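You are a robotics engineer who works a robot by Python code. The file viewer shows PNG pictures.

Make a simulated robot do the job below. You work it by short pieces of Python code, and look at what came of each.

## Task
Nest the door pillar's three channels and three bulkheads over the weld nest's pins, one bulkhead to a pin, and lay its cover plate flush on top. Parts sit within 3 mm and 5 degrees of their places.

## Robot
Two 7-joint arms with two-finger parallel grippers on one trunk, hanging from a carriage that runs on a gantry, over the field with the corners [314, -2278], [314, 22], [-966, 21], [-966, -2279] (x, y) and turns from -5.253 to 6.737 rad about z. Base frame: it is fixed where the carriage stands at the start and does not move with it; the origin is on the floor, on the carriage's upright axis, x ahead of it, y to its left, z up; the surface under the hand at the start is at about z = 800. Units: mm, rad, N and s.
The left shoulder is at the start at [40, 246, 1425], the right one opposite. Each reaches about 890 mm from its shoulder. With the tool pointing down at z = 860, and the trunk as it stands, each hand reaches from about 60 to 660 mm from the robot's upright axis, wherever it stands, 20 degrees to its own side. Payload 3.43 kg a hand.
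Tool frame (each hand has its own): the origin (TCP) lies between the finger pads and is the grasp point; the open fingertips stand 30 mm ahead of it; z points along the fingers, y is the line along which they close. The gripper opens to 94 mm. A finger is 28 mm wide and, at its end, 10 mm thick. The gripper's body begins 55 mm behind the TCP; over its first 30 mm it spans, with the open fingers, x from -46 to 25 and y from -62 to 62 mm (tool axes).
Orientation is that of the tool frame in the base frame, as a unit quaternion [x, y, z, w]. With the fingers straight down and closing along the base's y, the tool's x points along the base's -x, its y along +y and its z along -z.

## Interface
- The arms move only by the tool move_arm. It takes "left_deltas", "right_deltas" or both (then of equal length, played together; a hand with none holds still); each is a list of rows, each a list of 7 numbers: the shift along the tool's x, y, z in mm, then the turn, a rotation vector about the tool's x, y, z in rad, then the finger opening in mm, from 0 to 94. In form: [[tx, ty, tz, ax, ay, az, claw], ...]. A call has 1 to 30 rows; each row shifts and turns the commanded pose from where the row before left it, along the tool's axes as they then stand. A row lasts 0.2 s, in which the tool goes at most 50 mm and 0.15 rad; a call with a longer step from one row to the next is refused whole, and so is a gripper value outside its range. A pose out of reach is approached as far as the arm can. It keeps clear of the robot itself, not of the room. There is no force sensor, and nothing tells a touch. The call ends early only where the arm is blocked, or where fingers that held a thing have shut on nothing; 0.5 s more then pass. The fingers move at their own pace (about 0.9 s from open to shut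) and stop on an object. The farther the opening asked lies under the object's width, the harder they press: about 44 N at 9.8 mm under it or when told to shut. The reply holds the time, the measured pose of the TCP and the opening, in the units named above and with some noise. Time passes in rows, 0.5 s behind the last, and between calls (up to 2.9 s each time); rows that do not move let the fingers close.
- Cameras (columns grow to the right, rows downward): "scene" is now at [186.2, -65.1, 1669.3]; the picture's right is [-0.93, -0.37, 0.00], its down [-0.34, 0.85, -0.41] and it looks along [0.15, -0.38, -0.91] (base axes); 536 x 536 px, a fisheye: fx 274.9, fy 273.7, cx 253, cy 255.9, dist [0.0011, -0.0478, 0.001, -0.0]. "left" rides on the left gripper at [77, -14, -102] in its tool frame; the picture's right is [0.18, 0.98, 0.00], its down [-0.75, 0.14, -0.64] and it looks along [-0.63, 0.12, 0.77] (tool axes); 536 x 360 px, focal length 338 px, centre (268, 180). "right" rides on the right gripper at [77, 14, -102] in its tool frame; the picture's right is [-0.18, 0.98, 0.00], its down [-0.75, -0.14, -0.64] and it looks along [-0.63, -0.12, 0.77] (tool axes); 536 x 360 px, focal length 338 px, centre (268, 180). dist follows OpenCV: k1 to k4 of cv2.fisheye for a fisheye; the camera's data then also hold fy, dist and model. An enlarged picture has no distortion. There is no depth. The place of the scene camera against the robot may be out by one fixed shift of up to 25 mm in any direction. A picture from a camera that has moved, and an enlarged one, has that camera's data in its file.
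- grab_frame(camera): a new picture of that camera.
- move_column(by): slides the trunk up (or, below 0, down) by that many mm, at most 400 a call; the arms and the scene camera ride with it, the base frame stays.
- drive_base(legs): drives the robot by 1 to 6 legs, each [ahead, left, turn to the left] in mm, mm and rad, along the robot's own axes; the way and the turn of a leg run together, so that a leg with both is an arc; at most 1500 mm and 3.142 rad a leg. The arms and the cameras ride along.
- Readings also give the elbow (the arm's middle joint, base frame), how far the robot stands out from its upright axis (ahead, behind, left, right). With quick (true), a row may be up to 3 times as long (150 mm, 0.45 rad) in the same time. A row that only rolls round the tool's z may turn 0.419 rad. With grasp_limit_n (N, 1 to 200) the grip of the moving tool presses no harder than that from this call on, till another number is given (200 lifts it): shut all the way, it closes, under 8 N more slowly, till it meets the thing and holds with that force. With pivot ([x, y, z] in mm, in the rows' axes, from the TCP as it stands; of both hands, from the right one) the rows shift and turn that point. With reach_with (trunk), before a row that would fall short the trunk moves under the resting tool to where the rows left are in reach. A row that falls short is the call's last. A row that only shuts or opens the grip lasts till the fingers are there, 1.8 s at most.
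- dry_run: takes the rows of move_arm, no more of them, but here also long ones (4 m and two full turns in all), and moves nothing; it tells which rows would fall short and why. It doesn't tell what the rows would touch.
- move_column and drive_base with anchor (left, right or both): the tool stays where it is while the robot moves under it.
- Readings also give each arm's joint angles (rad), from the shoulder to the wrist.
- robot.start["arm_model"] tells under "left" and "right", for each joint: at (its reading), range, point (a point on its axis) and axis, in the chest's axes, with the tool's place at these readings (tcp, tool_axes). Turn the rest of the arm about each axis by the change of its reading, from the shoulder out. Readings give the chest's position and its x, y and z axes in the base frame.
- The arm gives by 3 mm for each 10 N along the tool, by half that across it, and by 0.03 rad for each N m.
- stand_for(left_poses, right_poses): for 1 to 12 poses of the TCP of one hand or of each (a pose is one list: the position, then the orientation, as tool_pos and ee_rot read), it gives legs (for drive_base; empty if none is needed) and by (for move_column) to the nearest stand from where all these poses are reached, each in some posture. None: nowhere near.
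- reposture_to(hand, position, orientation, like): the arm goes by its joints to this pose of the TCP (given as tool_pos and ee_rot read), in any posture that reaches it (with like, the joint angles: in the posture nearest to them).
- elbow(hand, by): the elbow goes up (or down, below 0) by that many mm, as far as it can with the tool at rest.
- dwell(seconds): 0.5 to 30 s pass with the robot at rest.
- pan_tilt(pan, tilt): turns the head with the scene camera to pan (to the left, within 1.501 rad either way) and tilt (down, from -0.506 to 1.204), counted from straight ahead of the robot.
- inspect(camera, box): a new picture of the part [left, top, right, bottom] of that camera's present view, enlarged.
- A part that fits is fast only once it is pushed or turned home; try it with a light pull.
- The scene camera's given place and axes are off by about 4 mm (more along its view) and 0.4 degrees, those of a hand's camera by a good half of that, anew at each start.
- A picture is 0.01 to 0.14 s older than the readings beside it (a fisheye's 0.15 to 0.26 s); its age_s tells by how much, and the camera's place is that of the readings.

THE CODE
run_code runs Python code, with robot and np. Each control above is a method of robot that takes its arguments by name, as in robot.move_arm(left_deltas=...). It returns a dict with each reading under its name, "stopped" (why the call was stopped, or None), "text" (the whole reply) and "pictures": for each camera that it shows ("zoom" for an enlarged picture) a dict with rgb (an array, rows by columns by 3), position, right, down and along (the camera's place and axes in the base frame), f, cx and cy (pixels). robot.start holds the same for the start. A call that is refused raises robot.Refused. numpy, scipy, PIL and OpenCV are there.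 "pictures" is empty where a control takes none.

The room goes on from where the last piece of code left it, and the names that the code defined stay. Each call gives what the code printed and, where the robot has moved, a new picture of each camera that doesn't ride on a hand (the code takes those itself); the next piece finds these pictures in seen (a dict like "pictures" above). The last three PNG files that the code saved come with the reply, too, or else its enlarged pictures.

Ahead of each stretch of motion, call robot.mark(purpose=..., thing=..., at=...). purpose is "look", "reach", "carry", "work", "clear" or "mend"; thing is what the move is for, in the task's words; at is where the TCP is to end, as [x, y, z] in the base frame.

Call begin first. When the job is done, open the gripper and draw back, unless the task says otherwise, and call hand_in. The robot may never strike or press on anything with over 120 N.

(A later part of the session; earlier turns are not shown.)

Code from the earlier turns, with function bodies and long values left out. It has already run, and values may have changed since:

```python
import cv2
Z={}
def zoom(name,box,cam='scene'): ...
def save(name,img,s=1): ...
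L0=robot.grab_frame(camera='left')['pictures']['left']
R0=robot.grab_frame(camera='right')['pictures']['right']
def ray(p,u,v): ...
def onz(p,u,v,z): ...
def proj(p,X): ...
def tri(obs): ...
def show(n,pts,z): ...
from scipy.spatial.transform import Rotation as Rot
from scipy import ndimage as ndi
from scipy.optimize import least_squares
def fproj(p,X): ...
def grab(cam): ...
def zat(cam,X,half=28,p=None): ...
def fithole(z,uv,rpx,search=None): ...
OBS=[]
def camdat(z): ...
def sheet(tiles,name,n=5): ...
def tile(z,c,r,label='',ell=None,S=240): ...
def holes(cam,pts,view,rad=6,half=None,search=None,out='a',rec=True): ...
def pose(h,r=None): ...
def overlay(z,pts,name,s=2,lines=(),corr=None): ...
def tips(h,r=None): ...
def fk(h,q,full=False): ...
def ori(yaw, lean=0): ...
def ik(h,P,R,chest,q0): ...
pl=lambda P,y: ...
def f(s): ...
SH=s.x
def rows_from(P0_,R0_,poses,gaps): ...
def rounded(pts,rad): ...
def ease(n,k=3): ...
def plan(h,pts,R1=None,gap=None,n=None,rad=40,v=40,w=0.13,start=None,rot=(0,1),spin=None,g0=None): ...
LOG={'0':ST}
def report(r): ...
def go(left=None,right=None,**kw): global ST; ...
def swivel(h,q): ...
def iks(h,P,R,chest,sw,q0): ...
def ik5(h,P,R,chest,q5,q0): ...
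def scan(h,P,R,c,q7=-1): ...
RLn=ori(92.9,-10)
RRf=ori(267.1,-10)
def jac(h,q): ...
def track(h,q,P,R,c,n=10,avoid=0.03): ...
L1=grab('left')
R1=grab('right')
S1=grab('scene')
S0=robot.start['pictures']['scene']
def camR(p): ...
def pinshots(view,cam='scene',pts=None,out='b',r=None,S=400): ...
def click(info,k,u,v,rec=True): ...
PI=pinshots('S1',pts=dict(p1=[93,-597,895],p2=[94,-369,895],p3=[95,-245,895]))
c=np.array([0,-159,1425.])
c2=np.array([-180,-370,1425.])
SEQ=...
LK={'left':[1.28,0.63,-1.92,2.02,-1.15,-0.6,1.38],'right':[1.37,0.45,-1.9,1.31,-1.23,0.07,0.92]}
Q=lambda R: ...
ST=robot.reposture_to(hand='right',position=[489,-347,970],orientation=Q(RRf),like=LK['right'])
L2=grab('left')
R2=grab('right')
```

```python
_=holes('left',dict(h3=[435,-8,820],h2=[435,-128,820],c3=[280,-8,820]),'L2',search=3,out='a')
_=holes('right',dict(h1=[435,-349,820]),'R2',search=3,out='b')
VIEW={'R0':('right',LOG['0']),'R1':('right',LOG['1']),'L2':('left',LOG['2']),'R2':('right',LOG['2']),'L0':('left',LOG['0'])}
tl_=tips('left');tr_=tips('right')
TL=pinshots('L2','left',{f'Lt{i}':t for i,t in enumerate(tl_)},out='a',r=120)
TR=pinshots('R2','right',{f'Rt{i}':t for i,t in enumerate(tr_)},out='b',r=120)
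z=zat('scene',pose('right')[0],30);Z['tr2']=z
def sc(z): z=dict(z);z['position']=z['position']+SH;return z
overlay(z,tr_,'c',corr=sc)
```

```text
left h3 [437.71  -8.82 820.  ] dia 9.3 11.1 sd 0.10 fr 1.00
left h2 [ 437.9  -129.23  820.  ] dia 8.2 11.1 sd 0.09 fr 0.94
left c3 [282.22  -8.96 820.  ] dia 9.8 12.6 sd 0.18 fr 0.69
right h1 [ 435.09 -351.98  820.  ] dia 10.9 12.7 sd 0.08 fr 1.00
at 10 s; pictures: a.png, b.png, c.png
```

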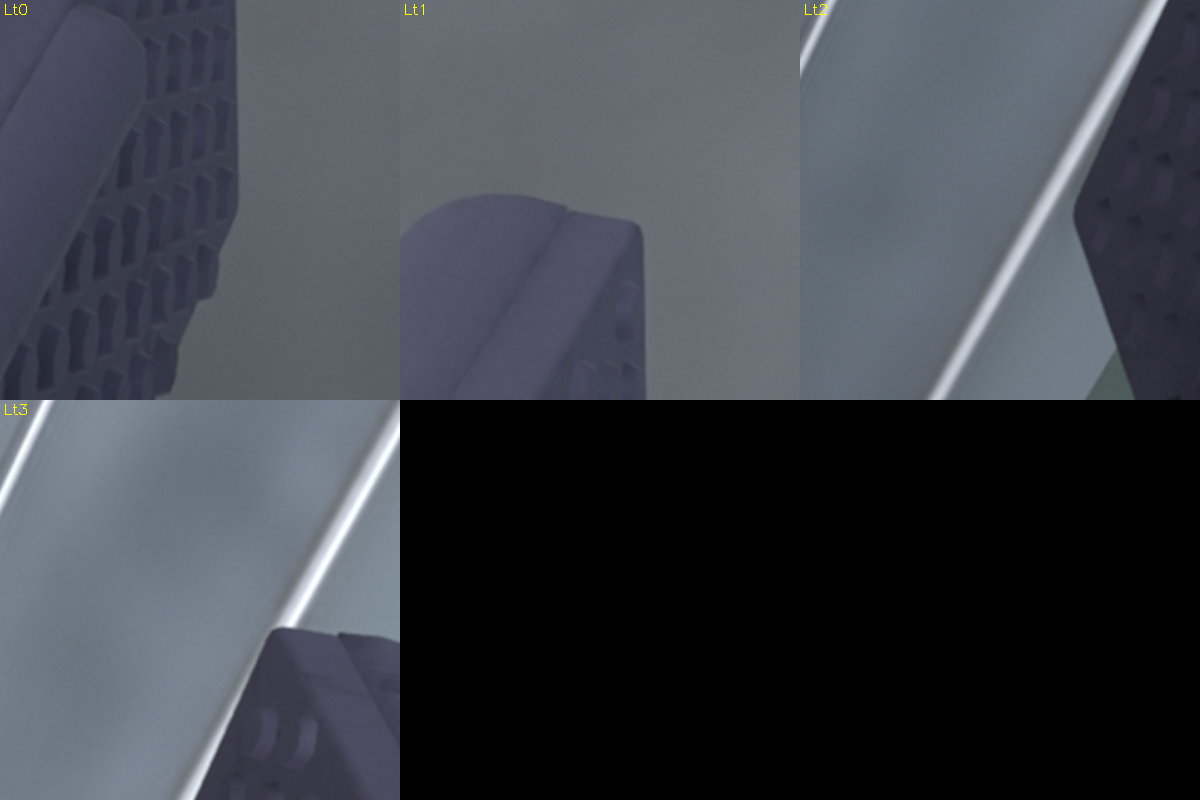

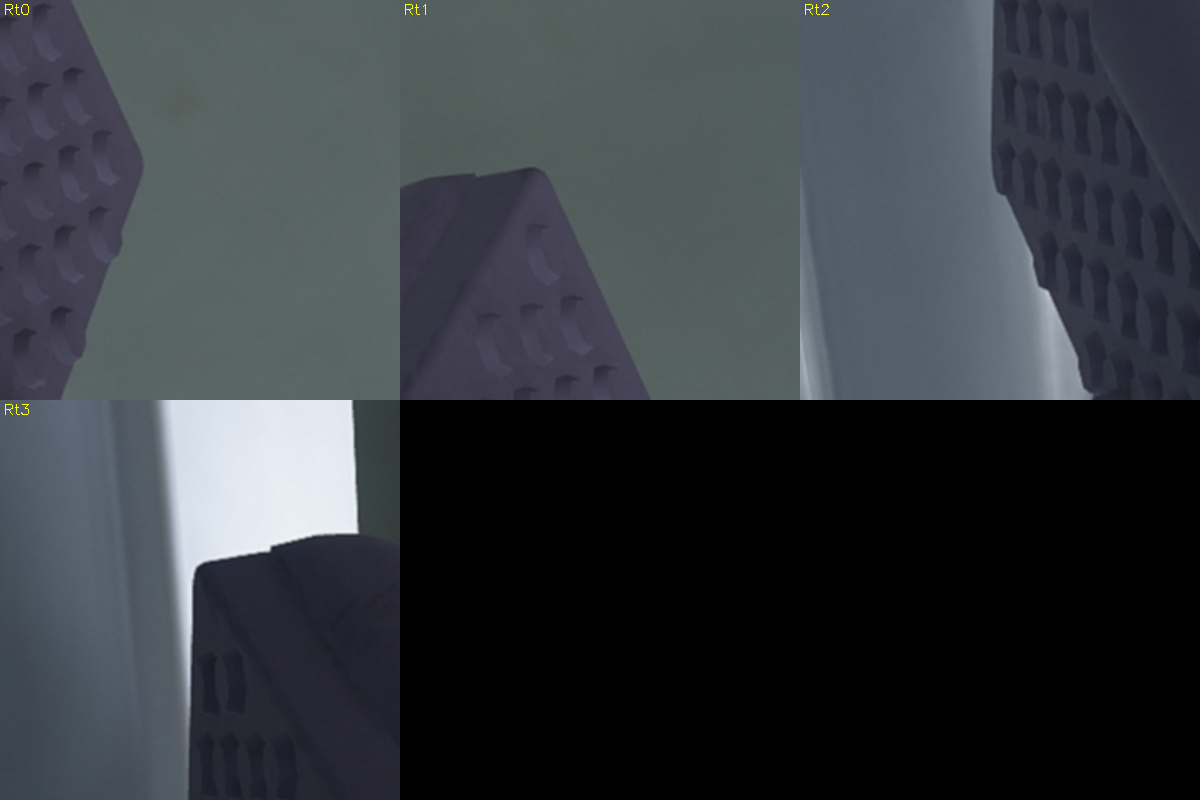

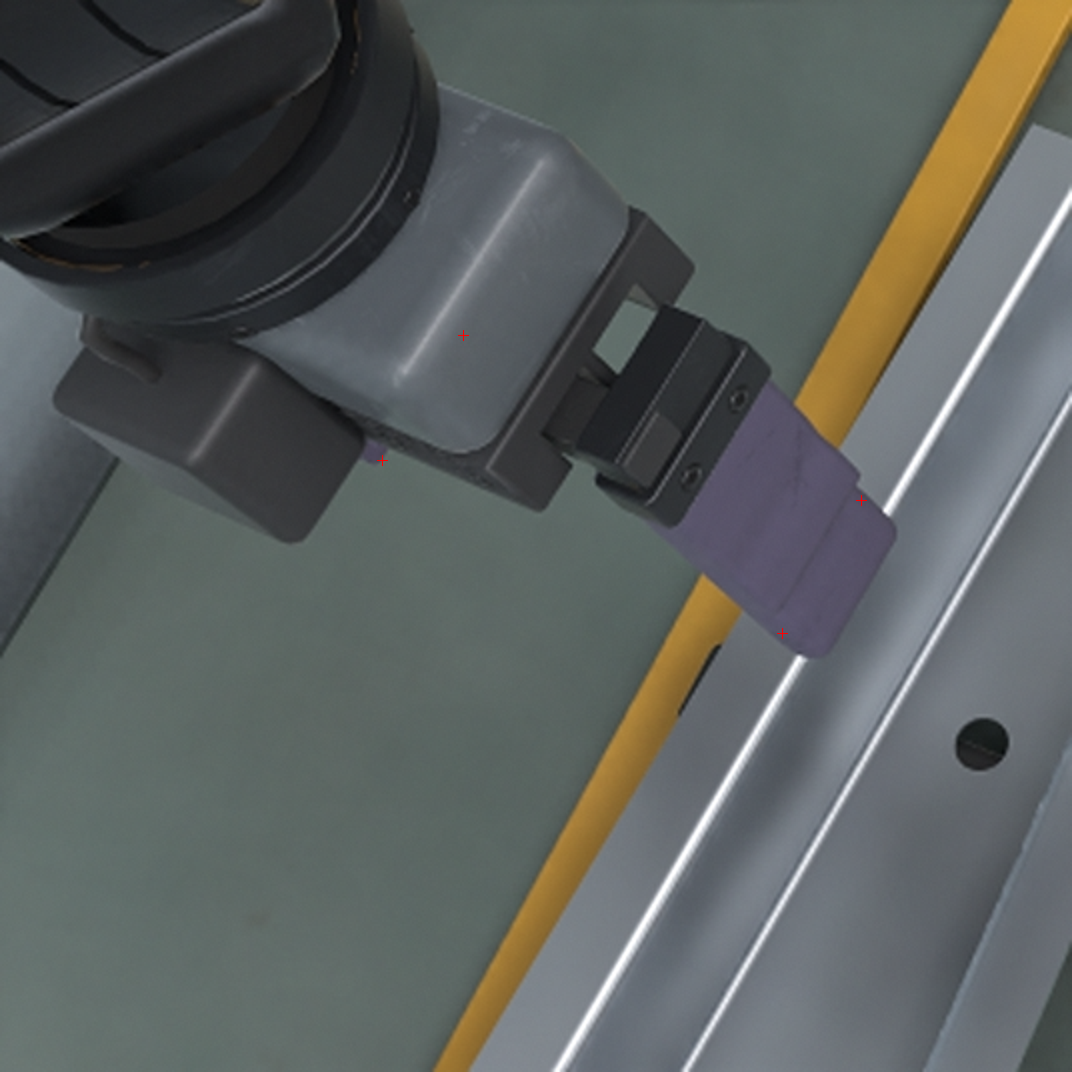

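```python
for k,uv in dict(Lt0=(238,212),Lt1=(642,224),Lt2=(1073,212),Lt3=(273,627)).items(): click(TL,k,*uv)
for k,uv in dict(Rt0=(145,165),Rt1=(541,166),Rt2=(992,175),Rt3=(195,565)).items(): click(TR,k,*uv)
OBS.append(dict(view='L0',cam='scene',name='Lt1',p=camdat(Z['tipleft']),uv=np.array([866,237])/2))
OBS.append(dict(view='R0',cam='scene',name='Rt1',p=camdat(Z['tipright']),uv=np.array([731,392])/2))
OBS.append(dict(view='R2',cam='scene',name='Rt0',p=camdat(Z['tr2']),uv=np.array([376,465])/2))
# nominal mounts: mean over views
def mount(h):
    ts=[];Rs=[]
    for hh,a,r in (('left',L0,LOG['0']),('left',L1,LOG['1']),('left',L2,LOG['2']),('right',R0,LOG['0']),('right',R1,LOG['1']),('right',R2,LOG['2'])):
        P,R=pose(hh,r);t=R.T@(a['position']-P);M=R.T@camR(a)
        if hh!=h: F=np.diag([1,-1,1]);t=F@t;M=F@M@np.diag([-1,1,1])
        ts.append(t);Rs.append(M)
    return np.mean(ts,0),Rot.from_matrix(Rs).mean().as_matrix(),np.std(ts,0)
MT={h:mount(h) for h in ('left','right')};print(MT['left'])
rv=lambda v:Rot.from_rotvec(v).as_matrix()
def setcam(p,pos,M):
    p=dict(p);p['position']=pos;p['right'],p['down'],p['along']=M.T;return p
def toolprior(h,r,p=None):
    P,R=pose(h,r)
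    if p is None: return P,R,1.0
    R2_=camR(p)@MT[h][1].T;R_=Rot.from_matrix([R,R2_]).mean().as_matrix();P2=p['position']-R2_@MT[h][0]
    return (P+P2)/2,R_,0.71
CAL={}
def BA(extra=None,verbose=True):
    obs=[o for o in OBS if not o.get('off')]
    names=sorted({o['name'] for o in obs if o['name'][:2] not in('Lt','Rt')});views=[v for v in VIEW if any(o['view']==v for o in obs)]
    pri={}
    for v in views:
        h,r=VIEW[v];ps=[o['p'] for o in obs if o['view']==v and o['cam']==h];pri[v]=toolprior(h,r,ps[0] if ps else None)
    X0=[]
    for n in names:
        o=[o for o in obs if o['name']==n][0];X0.append(W[n] if n in W else onz(o['p'],*o['uv'],850))
    x0=np.r_[SH,np.zeros(3),np.zeros(12),14,47.2,30,np.zeros(6*len(views)),np.ravel(X0)]
    Ms=[camR(o['p']) for o in obs]
    def un(x):
        tp={v:(pri[v][0]+x[21+6*i:24+6*i],rv(x[24+6*i:27+6*i]/1000)@pri[v][1]) for i,v in enumerate(views)}
        return tp,dict(zip(names,x[21+6*len(views):].reshape(-1,3)))
    def f(x,det=False):
        tp,Wd=un(x);r=[];Rs=rv(x[3:6]/1000);mh={'left':(x[6:9],rv(x[9:12]/1000)),'right':(x[12:15],rv(x[15:18]/1000))}
        for o,M in zip(obs,Ms):
            p=o['p'];n=o['name']
            if o['cam']=='scene': c=setcam(p,p['position']+x[:3],M@Rs)
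            else:
                h=o['cam'];P,R=tp[o['view']];c=setcam(p,P+R@(MT[h][0]+mh[h][0]),R@MT[h][1]@mh[h][1])
            if n[:2] in('Lt','Rt'):
                i=int(n[2]);P,R=tp[o['view']];X=P+R@[x[18]*(1 if i%2 else -1),x[19]*(1 if i>1 else -1),x[20]];s=0.6 if o['cam']=='scene' else 0.15
            else: X=Wd[n];s=o.get('s',0.25 if n[0] in 'pb' else 0.12)
            r.append((proj(c,X)-o['uv'])*((X-c['position'])@c['along'])/c['f']/(1 if det else s))
        if det: return r
        r+= [x[:3]/20,x[3:6]/6,x[6:9]/1.6,x[9:12]/3,x[12:15]/1.6,x[15:18]/3,(x[18:21]-[14,47.2,30])/[0.5,0.4,0.6]]
        for i,v in enumerate(views): r+=[x[21+6*i:24+6*i]/(0.4*pri[v][2]),x[24+6*i:27+6*i]/(1.3*pri[v][2])]
        zs=np.array([Wd[n][2] for n in 'h1 h2 h3 c1 c2 c3 m1 m2 m3 s1 s2'.split()]);r.append((zs-zs.mean())/0.3)
        if extra: r.append(extra(Wd))
        return np.concatenate(r)
    s=least_squares(f,x0,loss='soft_l1',f_scale=2);x=s.x;tp,Wd=un(x);W.update(Wd)
    sd=np.sqrt(np.diag(np.linalg.pinv(s.jac.T@s.jac)))
    CAL.update(scene=(x[:3],rv(x[3:6]/1000)),left=(x[6:9],rv(x[9:12]/1000)),right=(x[12:15],rv(x[15:18]/1000)),tp=tp)
    if verbose:
        print('cost',s.cost,len(s.fun)-len(x));print('scene',x[:6],sd[:6]);print('left',x[6:12],sd[6:12]);print('right',x[12:18],sd[12:18]);print(x[18:21])
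        for n,d in zip(names,sd[21+6*len(views):].reshape(-1,3)): print(n,Wd[n],d)
        for o,e in zip(obs,f(x,True)):
            if np.abs(e).max()>0.4: print('res',o['view'],o['cam'],o['name'],e)
        for i,v in enumerate(views): print(v,x[21+6*i:27+6*i])
W={}
BA()
def cor(p,cam=None,r=None):
    cam=cam or p['cam'];d,E=CAL[cam]
    if cam=='scene': return setcam(p,p['position']+d,camR(p)@E)
    P,R,_=toolprior(cam,r or ST,p);return setcam(p,P+R@(MT[cam][0]+d),R@MT[cam][1]@E)
```

```text
(array([  76.95,  -14.09, -102.09]), array([[ 0.18, -0.75, -0.63],
       [ 0.98,  0.14,  0.12],
       [ 0.  , -0.64,  0.77]]), array([0.49, 0.76, 0.71]))
cost 22.57158812765604 65
scene [ -8.27   8.49 -10.83  -5.92  -1.62  -2.49] [1.62 0.48 0.79 0.9  1.69 0.77]
left [ 1.11 -0.99 -1.74  0.85 -1.9   0.1 ] [0.43 0.39 0.67 2.02 2.16 1.32]
right [-2.1   2.13  1.45 -3.75 -1.01 -5.26] [0.43 0.23 0.67 1.63 1.17 1.11]
[13.79 47.97 29.71]
bl [  87.58 -794.53  816.79] [0.46 1.83 2.47]
bm [120.22 -62.44 816.81] [0.38 0.35 1.88]
c1 [ 278.99 -349.21  820.15] [0.31 0.29 0.75]
c2 [ 279.05 -128.43  820.09] [0.32 0.27 0.75]
c3 [278.95  -7.99 820.14] [0.32 0.27 0.71]
h1 [ 434.6  -349.26  820.25] [0.3  0.25 0.7 ]
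h2 [ 434.67 -128.45  820.07] [0.34 0.27 0.75]
h3 [434.54  -7.98 820.14] [0.33 0.28 0.73]
m1 [ 283.96 -901.86  820.15] [0.36 0.47 0.76]
m2 [ 284.04 -680.73  820.09] [0.33 0.37 0.76]
m3 [ 284.05 -560.15  820.15] [0.32 0.33 0.76]
p1 [  88.84 -568.24  913.16] [0.44 1.15 2.08]
p2 [  88.51 -349.15  910.65] [0.42 0.58 1.92]
p3 [  88.55 -228.46  911.  ] [0.42 0.37 1.83]
s1 [ 424.64 -776.22  820.2 ] [0.37 0.38 0.76]
s2 [ 424.59 -655.54  820.18] [0.35 0.31 0.73]
res R0 scene Rt1 [-0.14  1.18]
res R2 scene Rt0 [ 0.57 -0.83]
R0 [ 0.15 -0.08  0.06  0.54 -0.4   0.26]
R1 [ 0.   -0.23  0.08 -0.83 -0.02 -0.49]
L2 [-0.3   0.17 -0.06  0.09  0.45  0.28]
R2 [ 0.14  0.08 -0.06 -0.11 -0.18  0.15]
L0 [-0.03  0.12 -0.02  0.05  0.01 -0.03]
at 10 s; pictures: none, as the robot has not moved
```

```python
for k in Z: Z[k]['cam']='scene'
def showc(n,pts,z):
    out={k:onz(cor(Z[n]),u/2,v/2,z) for k,(u,v) in pts.items()}
    print(n,z,{k:tuple(np.round(v[:2],1).tolist()) for k,v in out.items()},'mean',np.mean(list(out.values()),0)[:2]);return out
showc('g',dict(f1=(298,630)),820.1);showc('h',dict(f=(545,395)),820.1)
for z in (863,865,867):
    showc('g',dict(o1=(124,585),i1=(189,615),i2=(596,811),o2=(665,844)),z)
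    showc('h',dict(o1=(434,270),i1=(496,293),i2=(681,359),o2=(746,382)),z)
for z in (850,855,860):
    showc('e',dict(a=(453,119),b=(767,237),c=(721,390),d=(403,268)),z)
    showc('e',dict(a=(245,638),b=(630,790),c=(579,964),d=(187,805)),z)
    showc('j',dict(a=(398,582),b=(594,646),c=(554,773),d=(357,706)),z)
showc('d',dict(b1=(468,308),b2=(526,385),b3=(620,352),B1=(214,897),B2=(394,1017)),800)
for z in (836,840,844): showc('d',dict(e=(509,219),h=(569,297),g=(663,266),a=(249,821),d=(434,941)),z)
```

```text
g 820.1 {'f1': (476.4, 72.0)} mean [476.42  71.99]
h 820.1 {'f': (450.1, -469.8)} mean [ 450.12 -469.84]
g 863 {'o1': (500.8, 71.9), 'i1': (484.5, 71.7), 'i2': (384.2, 71.8), 'o2': (367.6, 71.8)} mean [434.26  71.82]
h 863 {'o1': (473.8, -469.3), 'i1': (457.9, -469.1), 'i2': (411.2, -469.1), 'o2': (395.0, -469.1)} mean [ 434.46 -469.15]
g 865 {'o1': (500.0, 71.6), 'i1': (483.8, 71.4), 'i2': (383.6, 71.5), 'o2': (367.1, 71.5)} mean [433.62  71.49]
h 865 {'o1': (473.0, -468.3), 'i1': (457.2, -468.1), 'i2': (410.6, -468.0), 'o2': (394.4, -468.0)} mean [ 433.82 -468.11]
g 867 {'o1': (499.2, 71.3), 'i1': (483.0, 71.1), 'i2': (383.1, 71.2), 'o2': (366.6, 71.2)} mean [432.98  71.17]
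h 867 {'o1': (472.3, -467.3), 'i1': (456.5, -467.0), 'i2': (410.0, -467.0), 'o2': (393.9, -467.0)} mean [ 433.17 -467.07]
e 850 {'a': (122.8, -366.3), 'b': (54.1, -366.3), 'c': (53.9, -331.1), 'd': (122.6, -331.3)} mean [  88.32 -348.75]
e 850 {'a': (128.4, -246.1), 'b': (48.2, -246.4), 'c': (48.0, -210.7), 'd': (128.5, -210.7)} mean [  88.29 -228.48]
j 850 {'a': (111.6, -586.9), 'b': (65.2, -587.4), 'c': (65.3, -552.0), 'd': (111.5, -551.8)} mean [  88.43 -569.52]
e 855 {'a': (123.1, -364.4), 'b': (54.8, -364.4), 'c': (54.7, -329.4), 'd': (122.9, -329.6)} mean [  88.88 -346.94]
e 855 {'a': (128.8, -244.9), 'b': (49.0, -245.2), 'c': (48.8, -209.8), 'd': (128.8, -209.7)} mean [  88.85 -227.42]
j 855 {'a': (112.0, -583.6), 'b': (65.9, -584.2), 'c': (66.0, -548.9), 'd': (111.9, -548.7)} mean [  88.98 -566.35]
e 860 {'a': (123.4, -362.5), 'b': (55.6, -362.5), 'c': (55.5, -327.7), 'd': (123.3, -327.9)} mean [  89.43 -345.14]
e 860 {'a': (129.1, -243.8), 'b': (49.8, -244.0), 'c': (49.6, -208.8), 'd': (129.1, -208.8)} mean [  89.4  -226.36]
j 860 {'a': (112.5, -580.3), 'b': (66.6, -580.9), 'c': (66.7, -545.8), 'd': (112.3, -545.7)} mean [  89.53 -563.18]
d 800 {'b1': (110.2, -1007.1), 'b2': (87.9, -984.8), 'b3': (65.7, -1007.2), 'B1': (123.9, -777.1), 'B2': (69.7, -757.3)} mean [  91.48 -906.72]
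d 836 {'e': (110.2, -1004.0), 'h': (88.0, -981.8), 'g': (66.2, -1002.9), 'a': (124.1, -773.7), 'd': (70.5, -754.7)} mean [  91.79 -903.4 ]
d 840 {'e': (110.5, -999.4), 'h': (88.4, -977.3), 'g': (66.8, -998.3), 'a': (124.3, -770.2), 'd': (71.0, -751.3)} mean [  92.21 -899.28]
d 844 {'e': (110.8, -994.7), 'h': (88.8, -972.8), 'g': (67.3, -993.7), 'a': (124.6, -766.7), 'd': (71.5, -747.9)} mean [  92.63 -895.16]
at 10 s; pictures: none, as the robot has not moved
```

```python
GL=np.array([378.7,-12,872.]);GR=np.array([473.9,-345,872.])
rl=plan('left',[GL],RLn,44,n=7);rr=plan('right',[GR],RRf,44,n=7)
print(robot.dry_run(left_deltas=rl,right_deltas=rr)['text'])
robot.mark(purpose='reach',thing='outer channel',at=GR.tolist())
go(rl,rr);LOG['3']=ST
L3=grab('left');R3=grab('right');VIEW['L3']=('left',ST);VIEW['R3']=('right',ST)
_=holes('left',dict(h3=W['h3']),'L3',search=2,out='c')
_=holes('right',dict(h1=W['h1']),'R3',search=2,out='c')
save('a',L3['rgb'],2);save('b',R3['rgb'],2)
```

```text
every row is in reach
left [378.6 -12.7 872.2] yaw 93.10 z-axis [ 170.   12. -985.] gap 43.9 q [1.124, 0.55, -1.969, 1.728, -0.901, -0.627, 1.126] elb [307.8, 240.8, 1282.5]
right [ 473.6 -344.4  871.1] yaw 266.94 z-axis [-179.    3. -984.] gap 44.1 q [1.232, 0.344, -2.009, 1.11, -1.061, 0.079, 0.871] elb [342.5, -490.6, 1304.5]
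t 11.6 stopped None chest [-0.4, -159.6, 1425.7] [0.2, -159.2, -0.002]
left h3 [435.84  -9.02 820.14] dia 8.2 11.0 sd 0.09 fr 0.79
right h1 [ 435.57 -349.73  820.25] dia 10.2 12.1 sd 0.12 fr 0.79
at 12 s; pictures: scene, c.png, a.png, b.png
```

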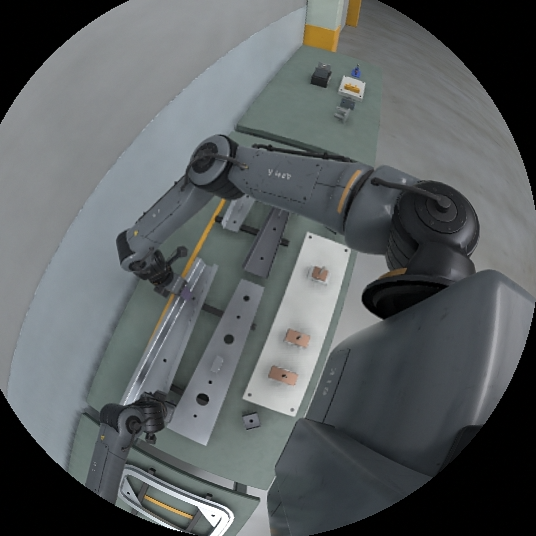

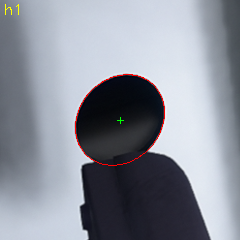

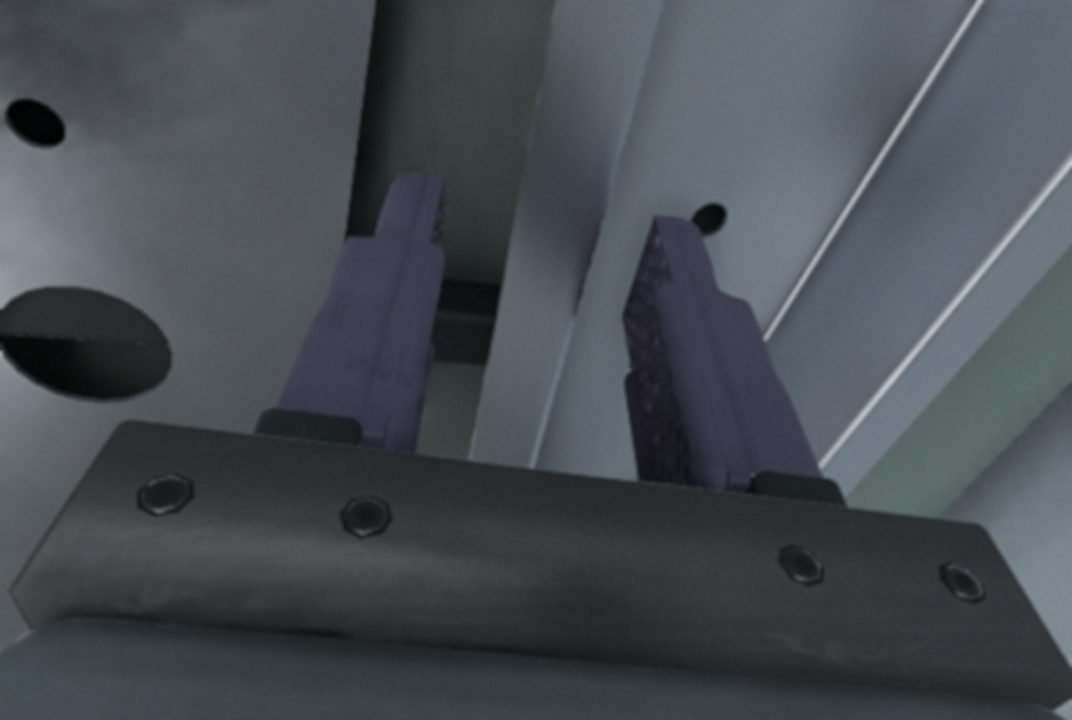

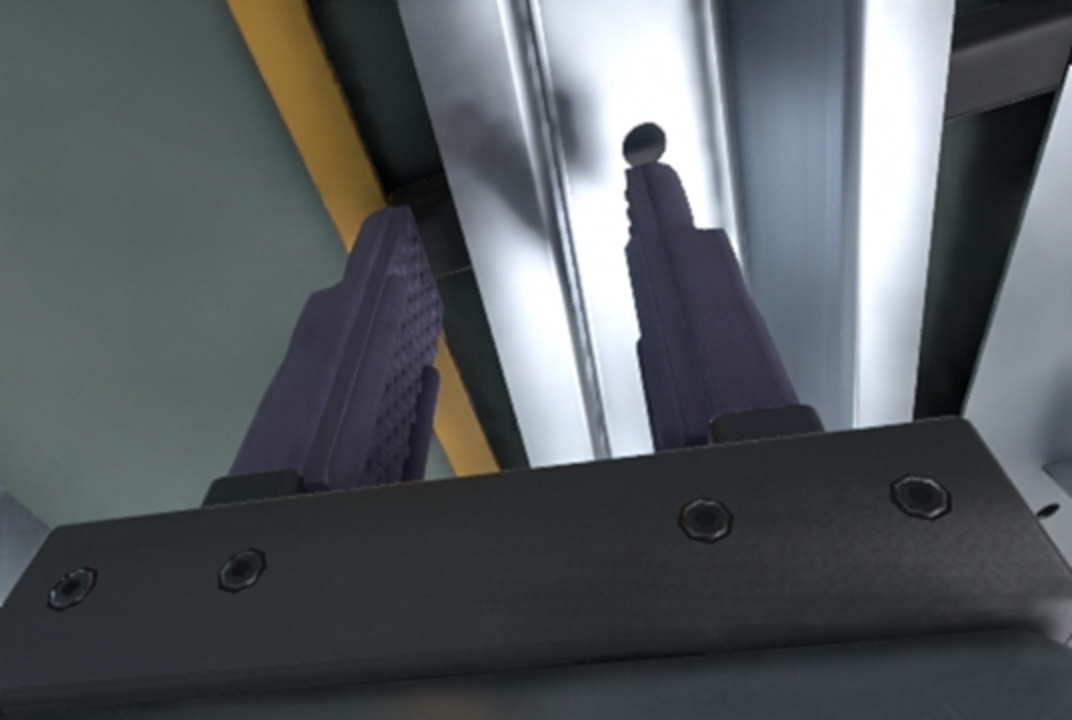

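```python
_=holes('left',dict(c3=W['c3']),'L3',search=2,out='c')
robot.mark(purpose='reach',thing='outer channel',at=GR.tolist())
go([[0,0,0,0,0,0,0]],[[0,0,0,0,0,0,0]],grasp_limit_n=35);LOG['4']=ST
HL4=holes('left',dict(h3=W['h3']),'L4',search=2,out='c',rec=False)
HR4=holes('right',dict(h1=W['h1']),'R4',search=2,out='c',rec=False)
def uncor(X,cam='scene'):
    p=grab(cam);p['cam']=cam;c=cor(p);return p['position']+camR(p)@(camR(c).T@(np.array(X,float)-c['position']))
def sholes(pts,out='c',rec=False,view='S',**kw):
    import io,contextlib
    with contextlib.redirect_stdout(io.StringIO()) as s: res=holes('scene',{k:uncor(X) for k,X in pts.items()},view,out=out,rec=rec,**kw)
    o={}
    for (k,(p,u,v)),ln in zip(res.items(),s.getvalue().splitlines()):
        c=cor(p);o[k]=(c,u,v);Y=onz(c,u,v,pts[k][2]);print(k,Y,'d',Y-pts[k],ln[ln.find('dia'):])
    return o
_=sholes({k:W[k] for k in('h1','h2')},search=2)
save('a',np.hstack([grab('left')['rgb'],grab('right')['rgb']]))
```

```text
left c3 [280.87  -9.23 820.14] dia 8.9 13.5 sd 0.16 fr 0.97
left [378.7 -12.9 872.2] yaw 93.01 z-axis [ 172.   10. -985.] gap 16.8 q [1.124, 0.55, -1.969, 1.73, -0.901, -0.628, 1.126] elb [307.8, 240.8, 1282.5]
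right [ 473.4 -344.6  871.1] yaw 267.09 z-axis [-180.    5. -984.] gap 16.8 q [1.232, 0.342, -2.011, 1.108, -1.061, 0.08, 0.869] elb [342.5, -490.6, 1304.5]
t 13.1 stopped None chest [-0.3, -159.8, 1425.7] [0.2, -159.2, -0.002]
left h3 [435.69  -9.02 820.14] dia 8.2 11.0 sd 0.11 fr 1.00
right h1 [ 436.09 -351.01  820.25] dia 10.2 12.1 sd 0.12 fr 1.00
h1 [ 434.6  -348.72  820.25] d [-0.    0.54  0.  ] dia 10.6 11.8 sd 0.11 fr 1.00
h2 [ 434.43 -128.    820.07] d [-0.24  0.45  0.  ] dia 10.9 12.8 sd 0.07 fr 1.00
at 13 s; pictures: scene, c.png, a.png
```

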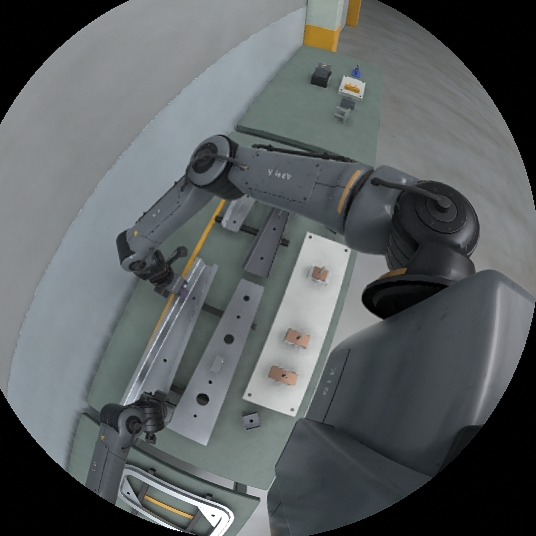

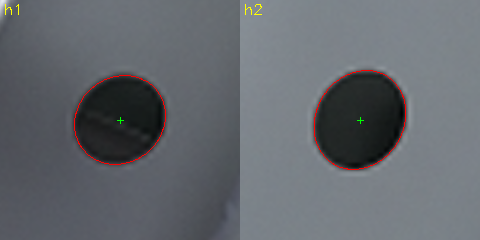

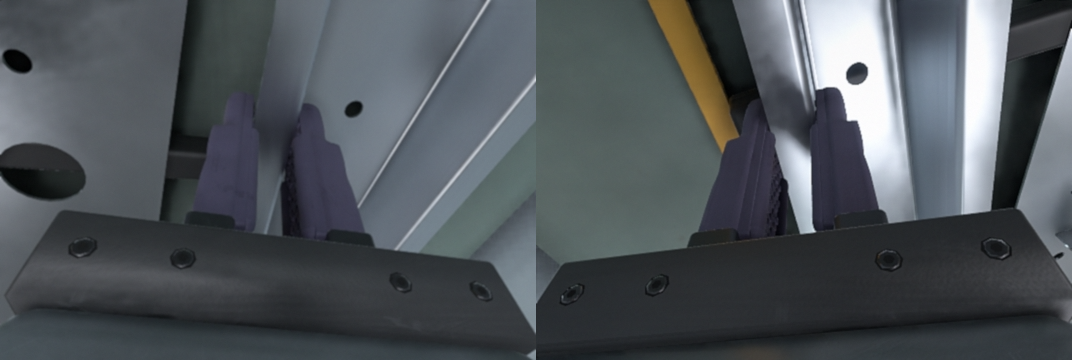

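```python
def both(ds,**kw):
    return [plan(h,[pose(h)[0]+np.array(d) for d in ds],**kw) for h in ('left','right')]
rl,rr=both([[0,0,110],[-160,0,110]],v=22,rad=55);print(len(rl))
t=robot.dry_run(left_deltas=rl,right_deltas=rr)['text'];print(t)
if t.startswith('every'):
    robot.mark(purpose='carry',thing='outer channel',at=[127,-566,902])
    go(rl,rr)
    d=np.array([-160,0,110.])
    _=sholes({k:W[k]+d for k in('h1','h2')},search=3)
    save('a',np.hstack([grab('left')['rgb'],grab('right')['rgb']]))
```

```text
14
every row is in reach
left [217.6 -11.7 983.2] yaw 92.92 z-axis [ 175.    7. -985.] gap 17.1 q [1.34, 0.424, -2.192, 2.375, -1.279, -0.815, 2.002] elb [345.2, 202.1, 1337.2]
right [ 311.6 -344.6  980.4] yaw 267.13 z-axis [-179.   -2. -984.] gap 16.8 q [1.367, 0.691, -1.96, 2.021, -1.211, -0.19, 1.349] elb [308.3, -604.3, 1357.9]
t 16.3 stopped None chest [-0.8, -159.6, 1425.7] [0.2, -159.2, -0.002]
h1 [ 258.84 -361.81  930.25] d [-15.77 -12.55   0.  ] dia 10.8 21.1 sd 3.30 fr 0.86
h2 [ 273.16 -127.57  930.07] d [-1.51  0.87  0.  ] dia 10.9 12.8 sd 0.15 fr 0.96
at 16 s; pictures: scene, c.png, a.png
```

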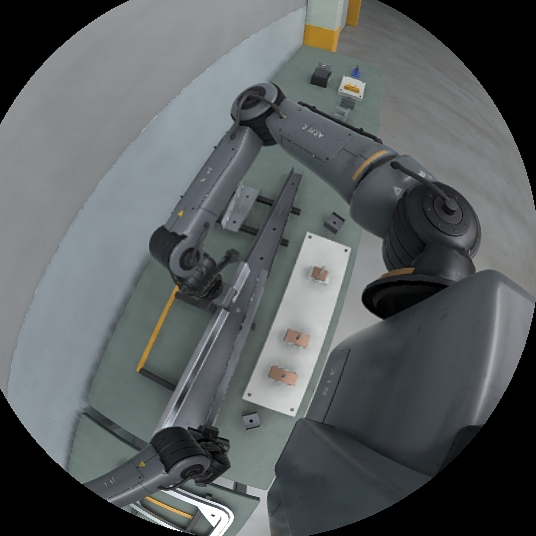

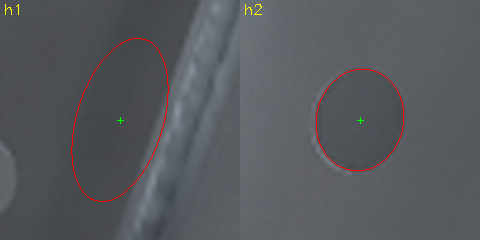

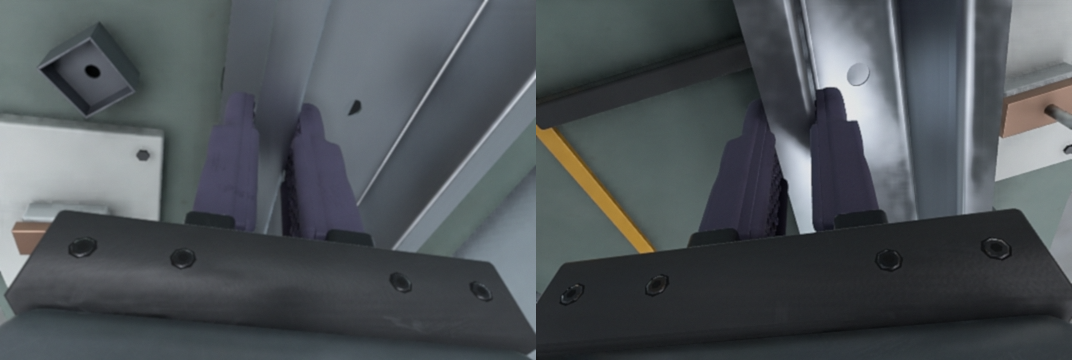

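```python
VIEW['L5']=('left',ST);_=holes('left',dict(bm=W['bm']),'L5',search=2,out='b')
def ortho(z,c,X,half,res=0.1,hy=None):
    hy=hy or half
    xs=np.arange(-half,half+1e-6,res);ys=np.arange(-hy,hy+1e-6,res)
    gx,gy=np.meshgrid(xs,-ys);pts=np.stack([X[0]+gx,X[1]+gy,np.full_like(gx,X[2])],-1)
    uv=(proj(c,pts)-0.5).astype(np.float32)
    return cv2.remap(z['rgb'],uv[...,0],uv[...,1],cv2.INTER_CUBIC)
def ring(cam,X,radii=np.arange(5.0,6.11,0.1),search=6,label='',p=None):
    X=np.array(X,float);z=zat(cam,uncor(X,cam),28 if cam=='scene' else 50,p);c=cor(z);res=0.1;half=search+9
    im=ortho(z,c,X,half,res);g=ndi.gaussian_filter(im.astype(np.float32),(1.5,1.5,0));gy,gx=np.gradient(g,axis=(0,1))
    n0=im.shape[0]//2;s=int(search/res);best=None
    th=np.linspace(0,2*np.pi,72,endpoint=False)
    D=[np.sqrt(np.linalg.norm(gx*np.cos(t)+gy*np.sin(t),axis=2)) for t in th]
    for r in radii:
        acc=0
        for t,d in zip(th,D):
            dx,dy=int(round(r/res*np.cos(t))),int(round(r/res*np.sin(t)));acc=acc+d[n0+dy-s:n0+dy+s+1,n0+dx-s:n0+dx+s+1]
        if best is None or acc.max()>best[0]: best=(acc.max(),r,np.unravel_index(acc.argmax(),acc.shape))
    _,r,(iy,ix)=best;Y=X+[(ix-s)*res,-(iy-s)*res,0]
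    t=im.copy();lo,hi=np.percentile(t,[1,99]);t=np.clip((t-lo)*255/(hi-lo+20),0,255).astype(np.uint8)
    for a in th[::2]: cv2.circle(t,(int(round(n0+ix-s+r/res*np.cos(a))),int(round(n0+iy-s+r/res*np.sin(a)))),1,(255,0,0),-1)
    cv2.drawMarker(t,(n0,n0),(0,255,0),cv2.MARKER_CROSS,9,1);cv2.putText(t,cam+' '+label,(3,14),0,0.5,(255,255,0),1)
    return dict(Y=Y,r=r,tile=cv2.resize(t,(300,300)),obs=(c,*proj(c,Y)),z=z)
def rings(lst,out='c',**kw):
    R_={}
    for cam,k,X in lst:
        r=ring(cam,X,label=k,**kw);R_[cam,k]=r;print(cam,k,r['Y'],'d',r['Y']-X,'r %.1f'%r['r'])
    sheet([r['tile'] for r in R_.values()],out,4);return R_
_=rings([('scene','h1',W['h1']+d),('scene','h2',W['h2']+d),('left','h3',W['h3']+d),('right','h1',W['h1']+d)])
robot.mark(purpose='carry',thing='outer channel',at=[127,-566,902])
ST=robot.drive_base(legs=[[-184.0,-222,0]]);report(ST);LOG['6']=ST
```

```text
left bm [121.98 -64.39 816.81] dia 9.8 13.1 sd 0.10 fr 0.97
scene h1 [ 273.3  -348.06  930.25] d [-1.3  1.2  0. ] r 5.8
scene h2 [ 273.17 -127.55  930.07] d [-1.5  0.9  0. ] r 5.6
left h3 [272.64  -8.48 930.14] d [-1.9 -0.5  0. ] r 5.0
right h1 [ 272.   -348.06  930.25] d [-2.6  1.2  0. ] r 5.7
left [  35.5 -234.4  983. ] yaw 92.93 z-axis [ 176.    9. -984.] gap 17.1 q [1.342, 0.421, -2.192, 2.375, -1.283, -0.813, 2.007] elb [165.3, -18.3, 1335.2]
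right [ 129.7 -566.3  980.2] yaw 267.12 z-axis [-179.    0. -984.] gap 16.8 q [1.367, 0.691, -1.96, 2.019, -1.211, -0.19, 1.347] elb [131.6, -820.2, 1358.4]
t 18.6 stopped None chest [-182.3, -380.6, 1425.0] [-185.2, -383.2, -0.001]
at 19 s; pictures: scene, b.png, c.png
```

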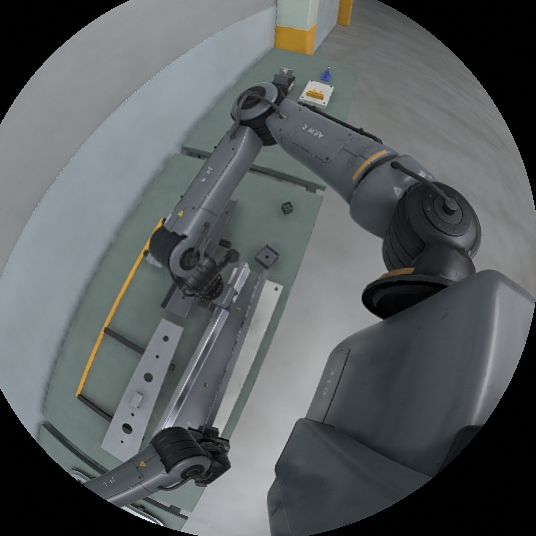

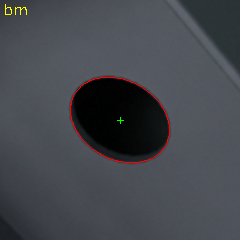

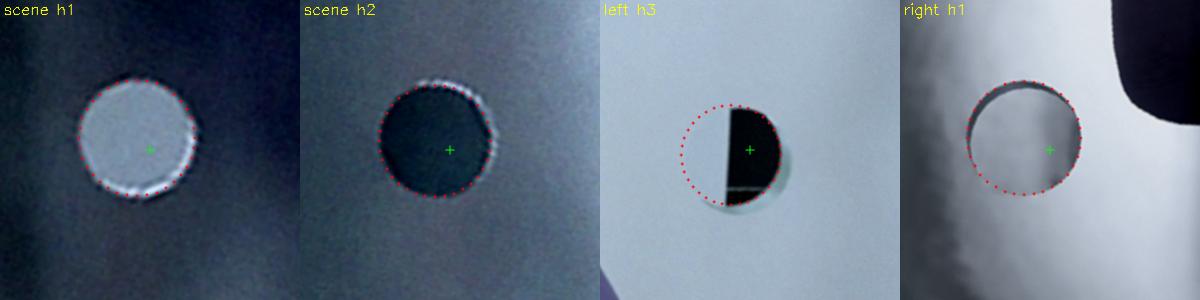

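```python
_=sholes({k:W[k] for k in('c1','c2','c3','bl')},search=2,rec=True,view='S6',out='b')
def extra(Wd):
    p1,p2,p3=Wd['p1'],Wd['p2'],Wd['p3']
    return np.r_[(p1[2]-p2[2])/0.3,(p3[2]-p2[2])/0.3,(np.linalg.norm(p2-p1)-np.linalg.norm(Wd['h2']-Wd['h1']))/0.15,(np.linalg.norm(p3-p2)-np.linalg.norm(Wd['h3']-Wd['h2']))/0.15]
BA(extra)
def at(k,z): return np.r_[W[k][:2],z]
RG=rings([('scene','h1',at('p1',930)),('scene','h2',at('p2',930.5)),('left','h3',at('p3',931)),('right','h1',at('p1',930))])
```

```text
c1 [ 279.41 -348.44  820.15] d [ 0.42  0.77 -0.  ] dia 10.9 12.9 sd 0.09 fr 1.00
c2 [ 279.43 -127.75  820.09] d [0.38 0.68 0.  ] dia 10.8 14.3 sd 0.06 fr 1.00
c3 [279.47  -7.47 820.14] d [0.52 0.53 0.  ] dia 9.9 14.0 sd 0.06 fr 1.00
bl [  88.01 -793.58  816.79] d [0.42 0.95 0.  ] dia 10.3 11.3 sd 0.07 fr 1.00
cost 39.26865993627898 85
scene [ -7.14   9.03 -10.72  -5.68  -0.28  -2.95] [1.26 0.4  0.72 0.81 1.24 0.54]
left [ 1.37 -1.22 -1.53 -1.04 -0.88  0.52] [0.39 0.35 0.6  1.95 1.89 1.2 ]
right [-1.92  2.16  1.45 -4.34 -1.02 -4.99] [0.36 0.22 0.63 1.4  1.14 1.09]
[13.8  48.01 29.83]
bl [  87.84 -792.57  819.99] [0.29 0.58 1.13]
bm [120.39 -62.68 818.45] [0.3  0.27 1.04]
c1 [ 278.94 -348.9   821.51] [0.25 0.24 0.67]
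c2 [ 279.03 -128.49  821.16] [0.24 0.23 0.65]
c3 [279.04  -8.28 820.99] [0.24 0.23 0.63]
h1 [ 434.41 -349.13  821.15] [0.21 0.21 0.59]
h2 [ 434.48 -128.61  820.91] [0.26 0.24 0.66]
h3 [434.33  -8.27 820.94] [0.24 0.23 0.63]
m1 [ 283.93 -901.6   821.1 ] [0.28 0.44 0.68]
m2 [ 284.02 -680.48  821.02] [0.26 0.34 0.68]
m3 [ 284.03 -559.94  821.06] [0.25 0.3  0.67]
p1 [  88.79 -569.31  911.93] [0.33 0.38 0.95]
p2 [  88.82 -348.82  911.94] [0.32 0.33 0.99]
p3 [  88.83 -228.45  911.9 ] [0.32 0.3  1.03]
s1 [ 424.46 -775.78  821.18] [0.29 0.35 0.68]
s2 [ 424.47 -655.32  820.97] [0.27 0.29 0.65]
res R0 scene Rt1 [0.28 1.35]
res R2 scene Rt0 [ 0.7  -0.49]
R0 [ 0.2  -0.1   0.12  0.17 -0.27  0.17]
R1 [-0.01 -0.18  0.1  -0.7   0.02 -0.44]
L2 [-0.44 -0.11  0.14 -0.29  0.66  0.38]
R2 [-0.06  0.32  0.08  0.26  0.22 -0.01]
L0 [ 0.05  0.17  0.02  0.04 -0.01 -0.  ]
L3 [ 0.01  0.31 -0.25  0.14 -0.12 -0.22]
R3 [ 0.07 -0.37 -0.17 -0.16 -0.1   0.13]
L5 [ 0.13  0.04 -0.05  0.1  -0.28  0.03]
scene h1 [  90.99 -570.11  930.  ] d [ 2.2 -0.8  0. ] r 5.8
scene h2 [  91.02 -349.32  930.5 ] d [ 2.2 -0.5  0. ] r 5.6
left h3 [  90.93 -230.85  931.  ] d [ 2.1 -2.4  0. ] r 5.4
right h1 [  91.29 -569.71  930.  ] d [ 2.5 -0.4  0. ] r 5.7
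at 19 s; pictures: b.png, c.png
```

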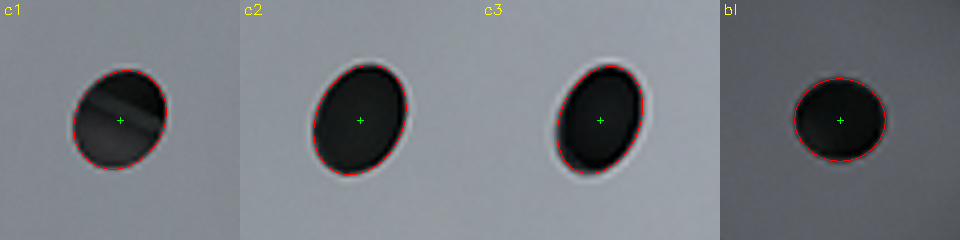

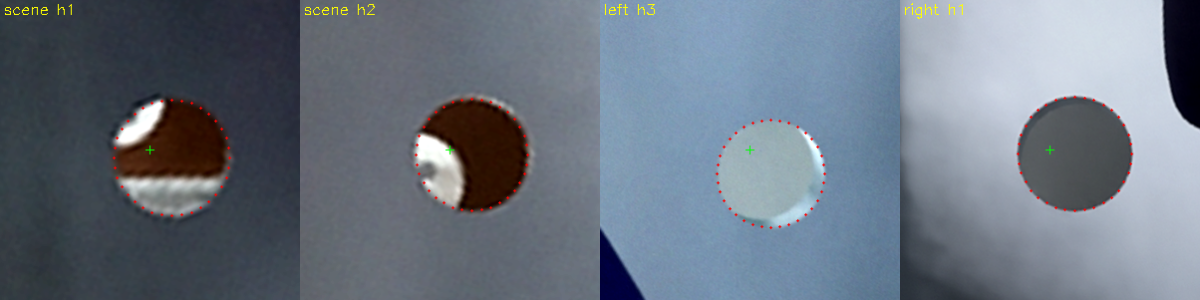

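```python
rl,rr=both([[-2.2,0.6,-10],[-2.2,0.6,-23]],n=4,rad=4)
robot.mark(purpose='carry',thing='outer channel',at=[127,-566,902])
go(rl,rr)
RG=rings([('scene','h1',at('p1',907.5)),('scene','h2',at('p2',908)),('left','h3',at('p3',909)),('right','h1',at('p1',907.5))],search=3)
```

```text
left [  33.6 -232.8  960.6] yaw 92.92 z-axis [ 175.    7. -985.] gap 17.1 q [1.288, 0.44, -2.215, 2.314, -1.21, -0.864, 1.906] elb [157.0, -13.1, 1319.3]
right [ 127.  -565.8  958.2] yaw 267.13 z-axis [-179.   -2. -984.] gap 16.8 q [1.321, 0.675, -1.976, 1.972, -1.176, -0.222, 1.312] elb [125.8, -817.5, 1343.7]
t 19.8 stopped None chest [-182.6, -380.9, 1425.0] [-185.5, -383.6, -0.001]
scene h1 [  87.99 -567.81  907.5 ] d [-0.8  1.5  0. ] r 5.0
scene h2 [  87.62 -349.32  908.  ] d [-1.2 -0.5  0. ] r 5.2
left h3 [  87.53 -229.85  909.  ] d [-1.3 -1.4  0. ] r 5.3
right h1 [  87.49 -569.51  907.5 ] d [-1.3 -0.2  0. ] r 5.7
at 20 s; pictures: scene, c.png
```

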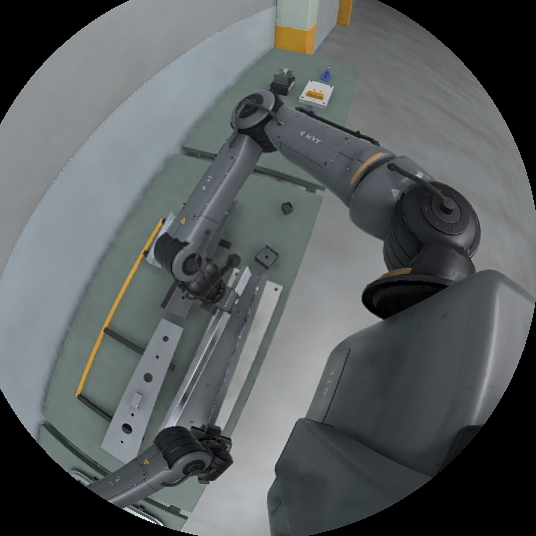

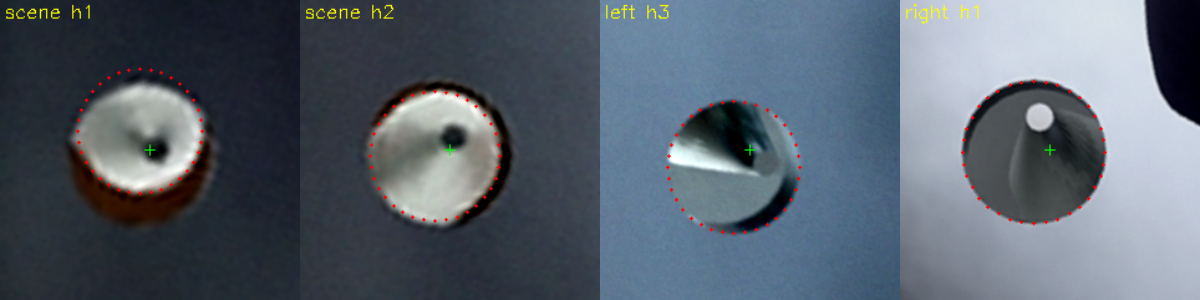

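```python
for z in (849,851):
    showc('j',dict(a=(398,582),b=(594,646),c=(554,773),d=(357,706)),z)
rl=plan('left',[pose('left')[0]+[0.6,0.3,-6],pose('left')[0]+[0.6,0.3,-58.5]],n=9,rad=2)
rr=plan('right',[pose('right')[0]+[0.6,0.3,-6],pose('right')[0]+[0.6,0.3,-57.5]],n=9,rad=2)
robot.mark(purpose='carry',thing='outer channel',at=[127,-566,901])
go(rl,rr)
RG=rings([('scene','h1',at('p1',851.5)),('scene','h2',at('p2',851.5)),('left','h3',at('p3',851.5)),('right','h1',at('p1',851.5))],search=3)
save('a',np.hstack([grab('left')['rgb'],grab('right')['rgb']]))
```

```text
j 849 {'a': (111.6, -588.0), 'b': (65.1, -588.6), 'c': (65.2, -553.0), 'd': (111.5, -552.8)} mean [  88.33 -570.59]
j 851 {'a': (111.8, -586.7), 'b': (65.4, -587.3), 'c': (65.5, -551.8), 'd': (111.6, -551.6)} mean [  88.55 -569.32]
left [  34.3 -232.8  902.5] yaw 92.92 z-axis [ 180.    7. -984.] gap 17.1 q [1.145, 0.506, -2.222, 2.15, -0.991, -0.944, 1.592] elb [131.5, 7.4, 1282.3]
right [ 129.2 -564.6  900.2] yaw 267.31 z-axis [-176.   -6. -984.] gap 16.8 q [1.218, 0.621, -2.011, 1.82, -1.077, -0.269, 1.21] elb [126.7, -802.2, 1311.4]
t 21.9 stopped None chest [-182.6, -380.8, 1424.7] [-185.5, -383.6, -0.001]
scene h1 [  89.09 -568.61  851.5 ] d [0.3 0.7 0. ] r 5.0
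scene h2 [  89.22 -348.72  851.5 ] d [0.4 0.1 0. ] r 5.6
left h3 [  89.43 -228.55  851.5 ] d [ 0.6 -0.1  0. ] r 5.4
right h1 [  89.99 -569.11  851.5 ] d [1.2 0.2 0. ] r 5.7
at 22 s; pictures: scene, c.png, a.png
```

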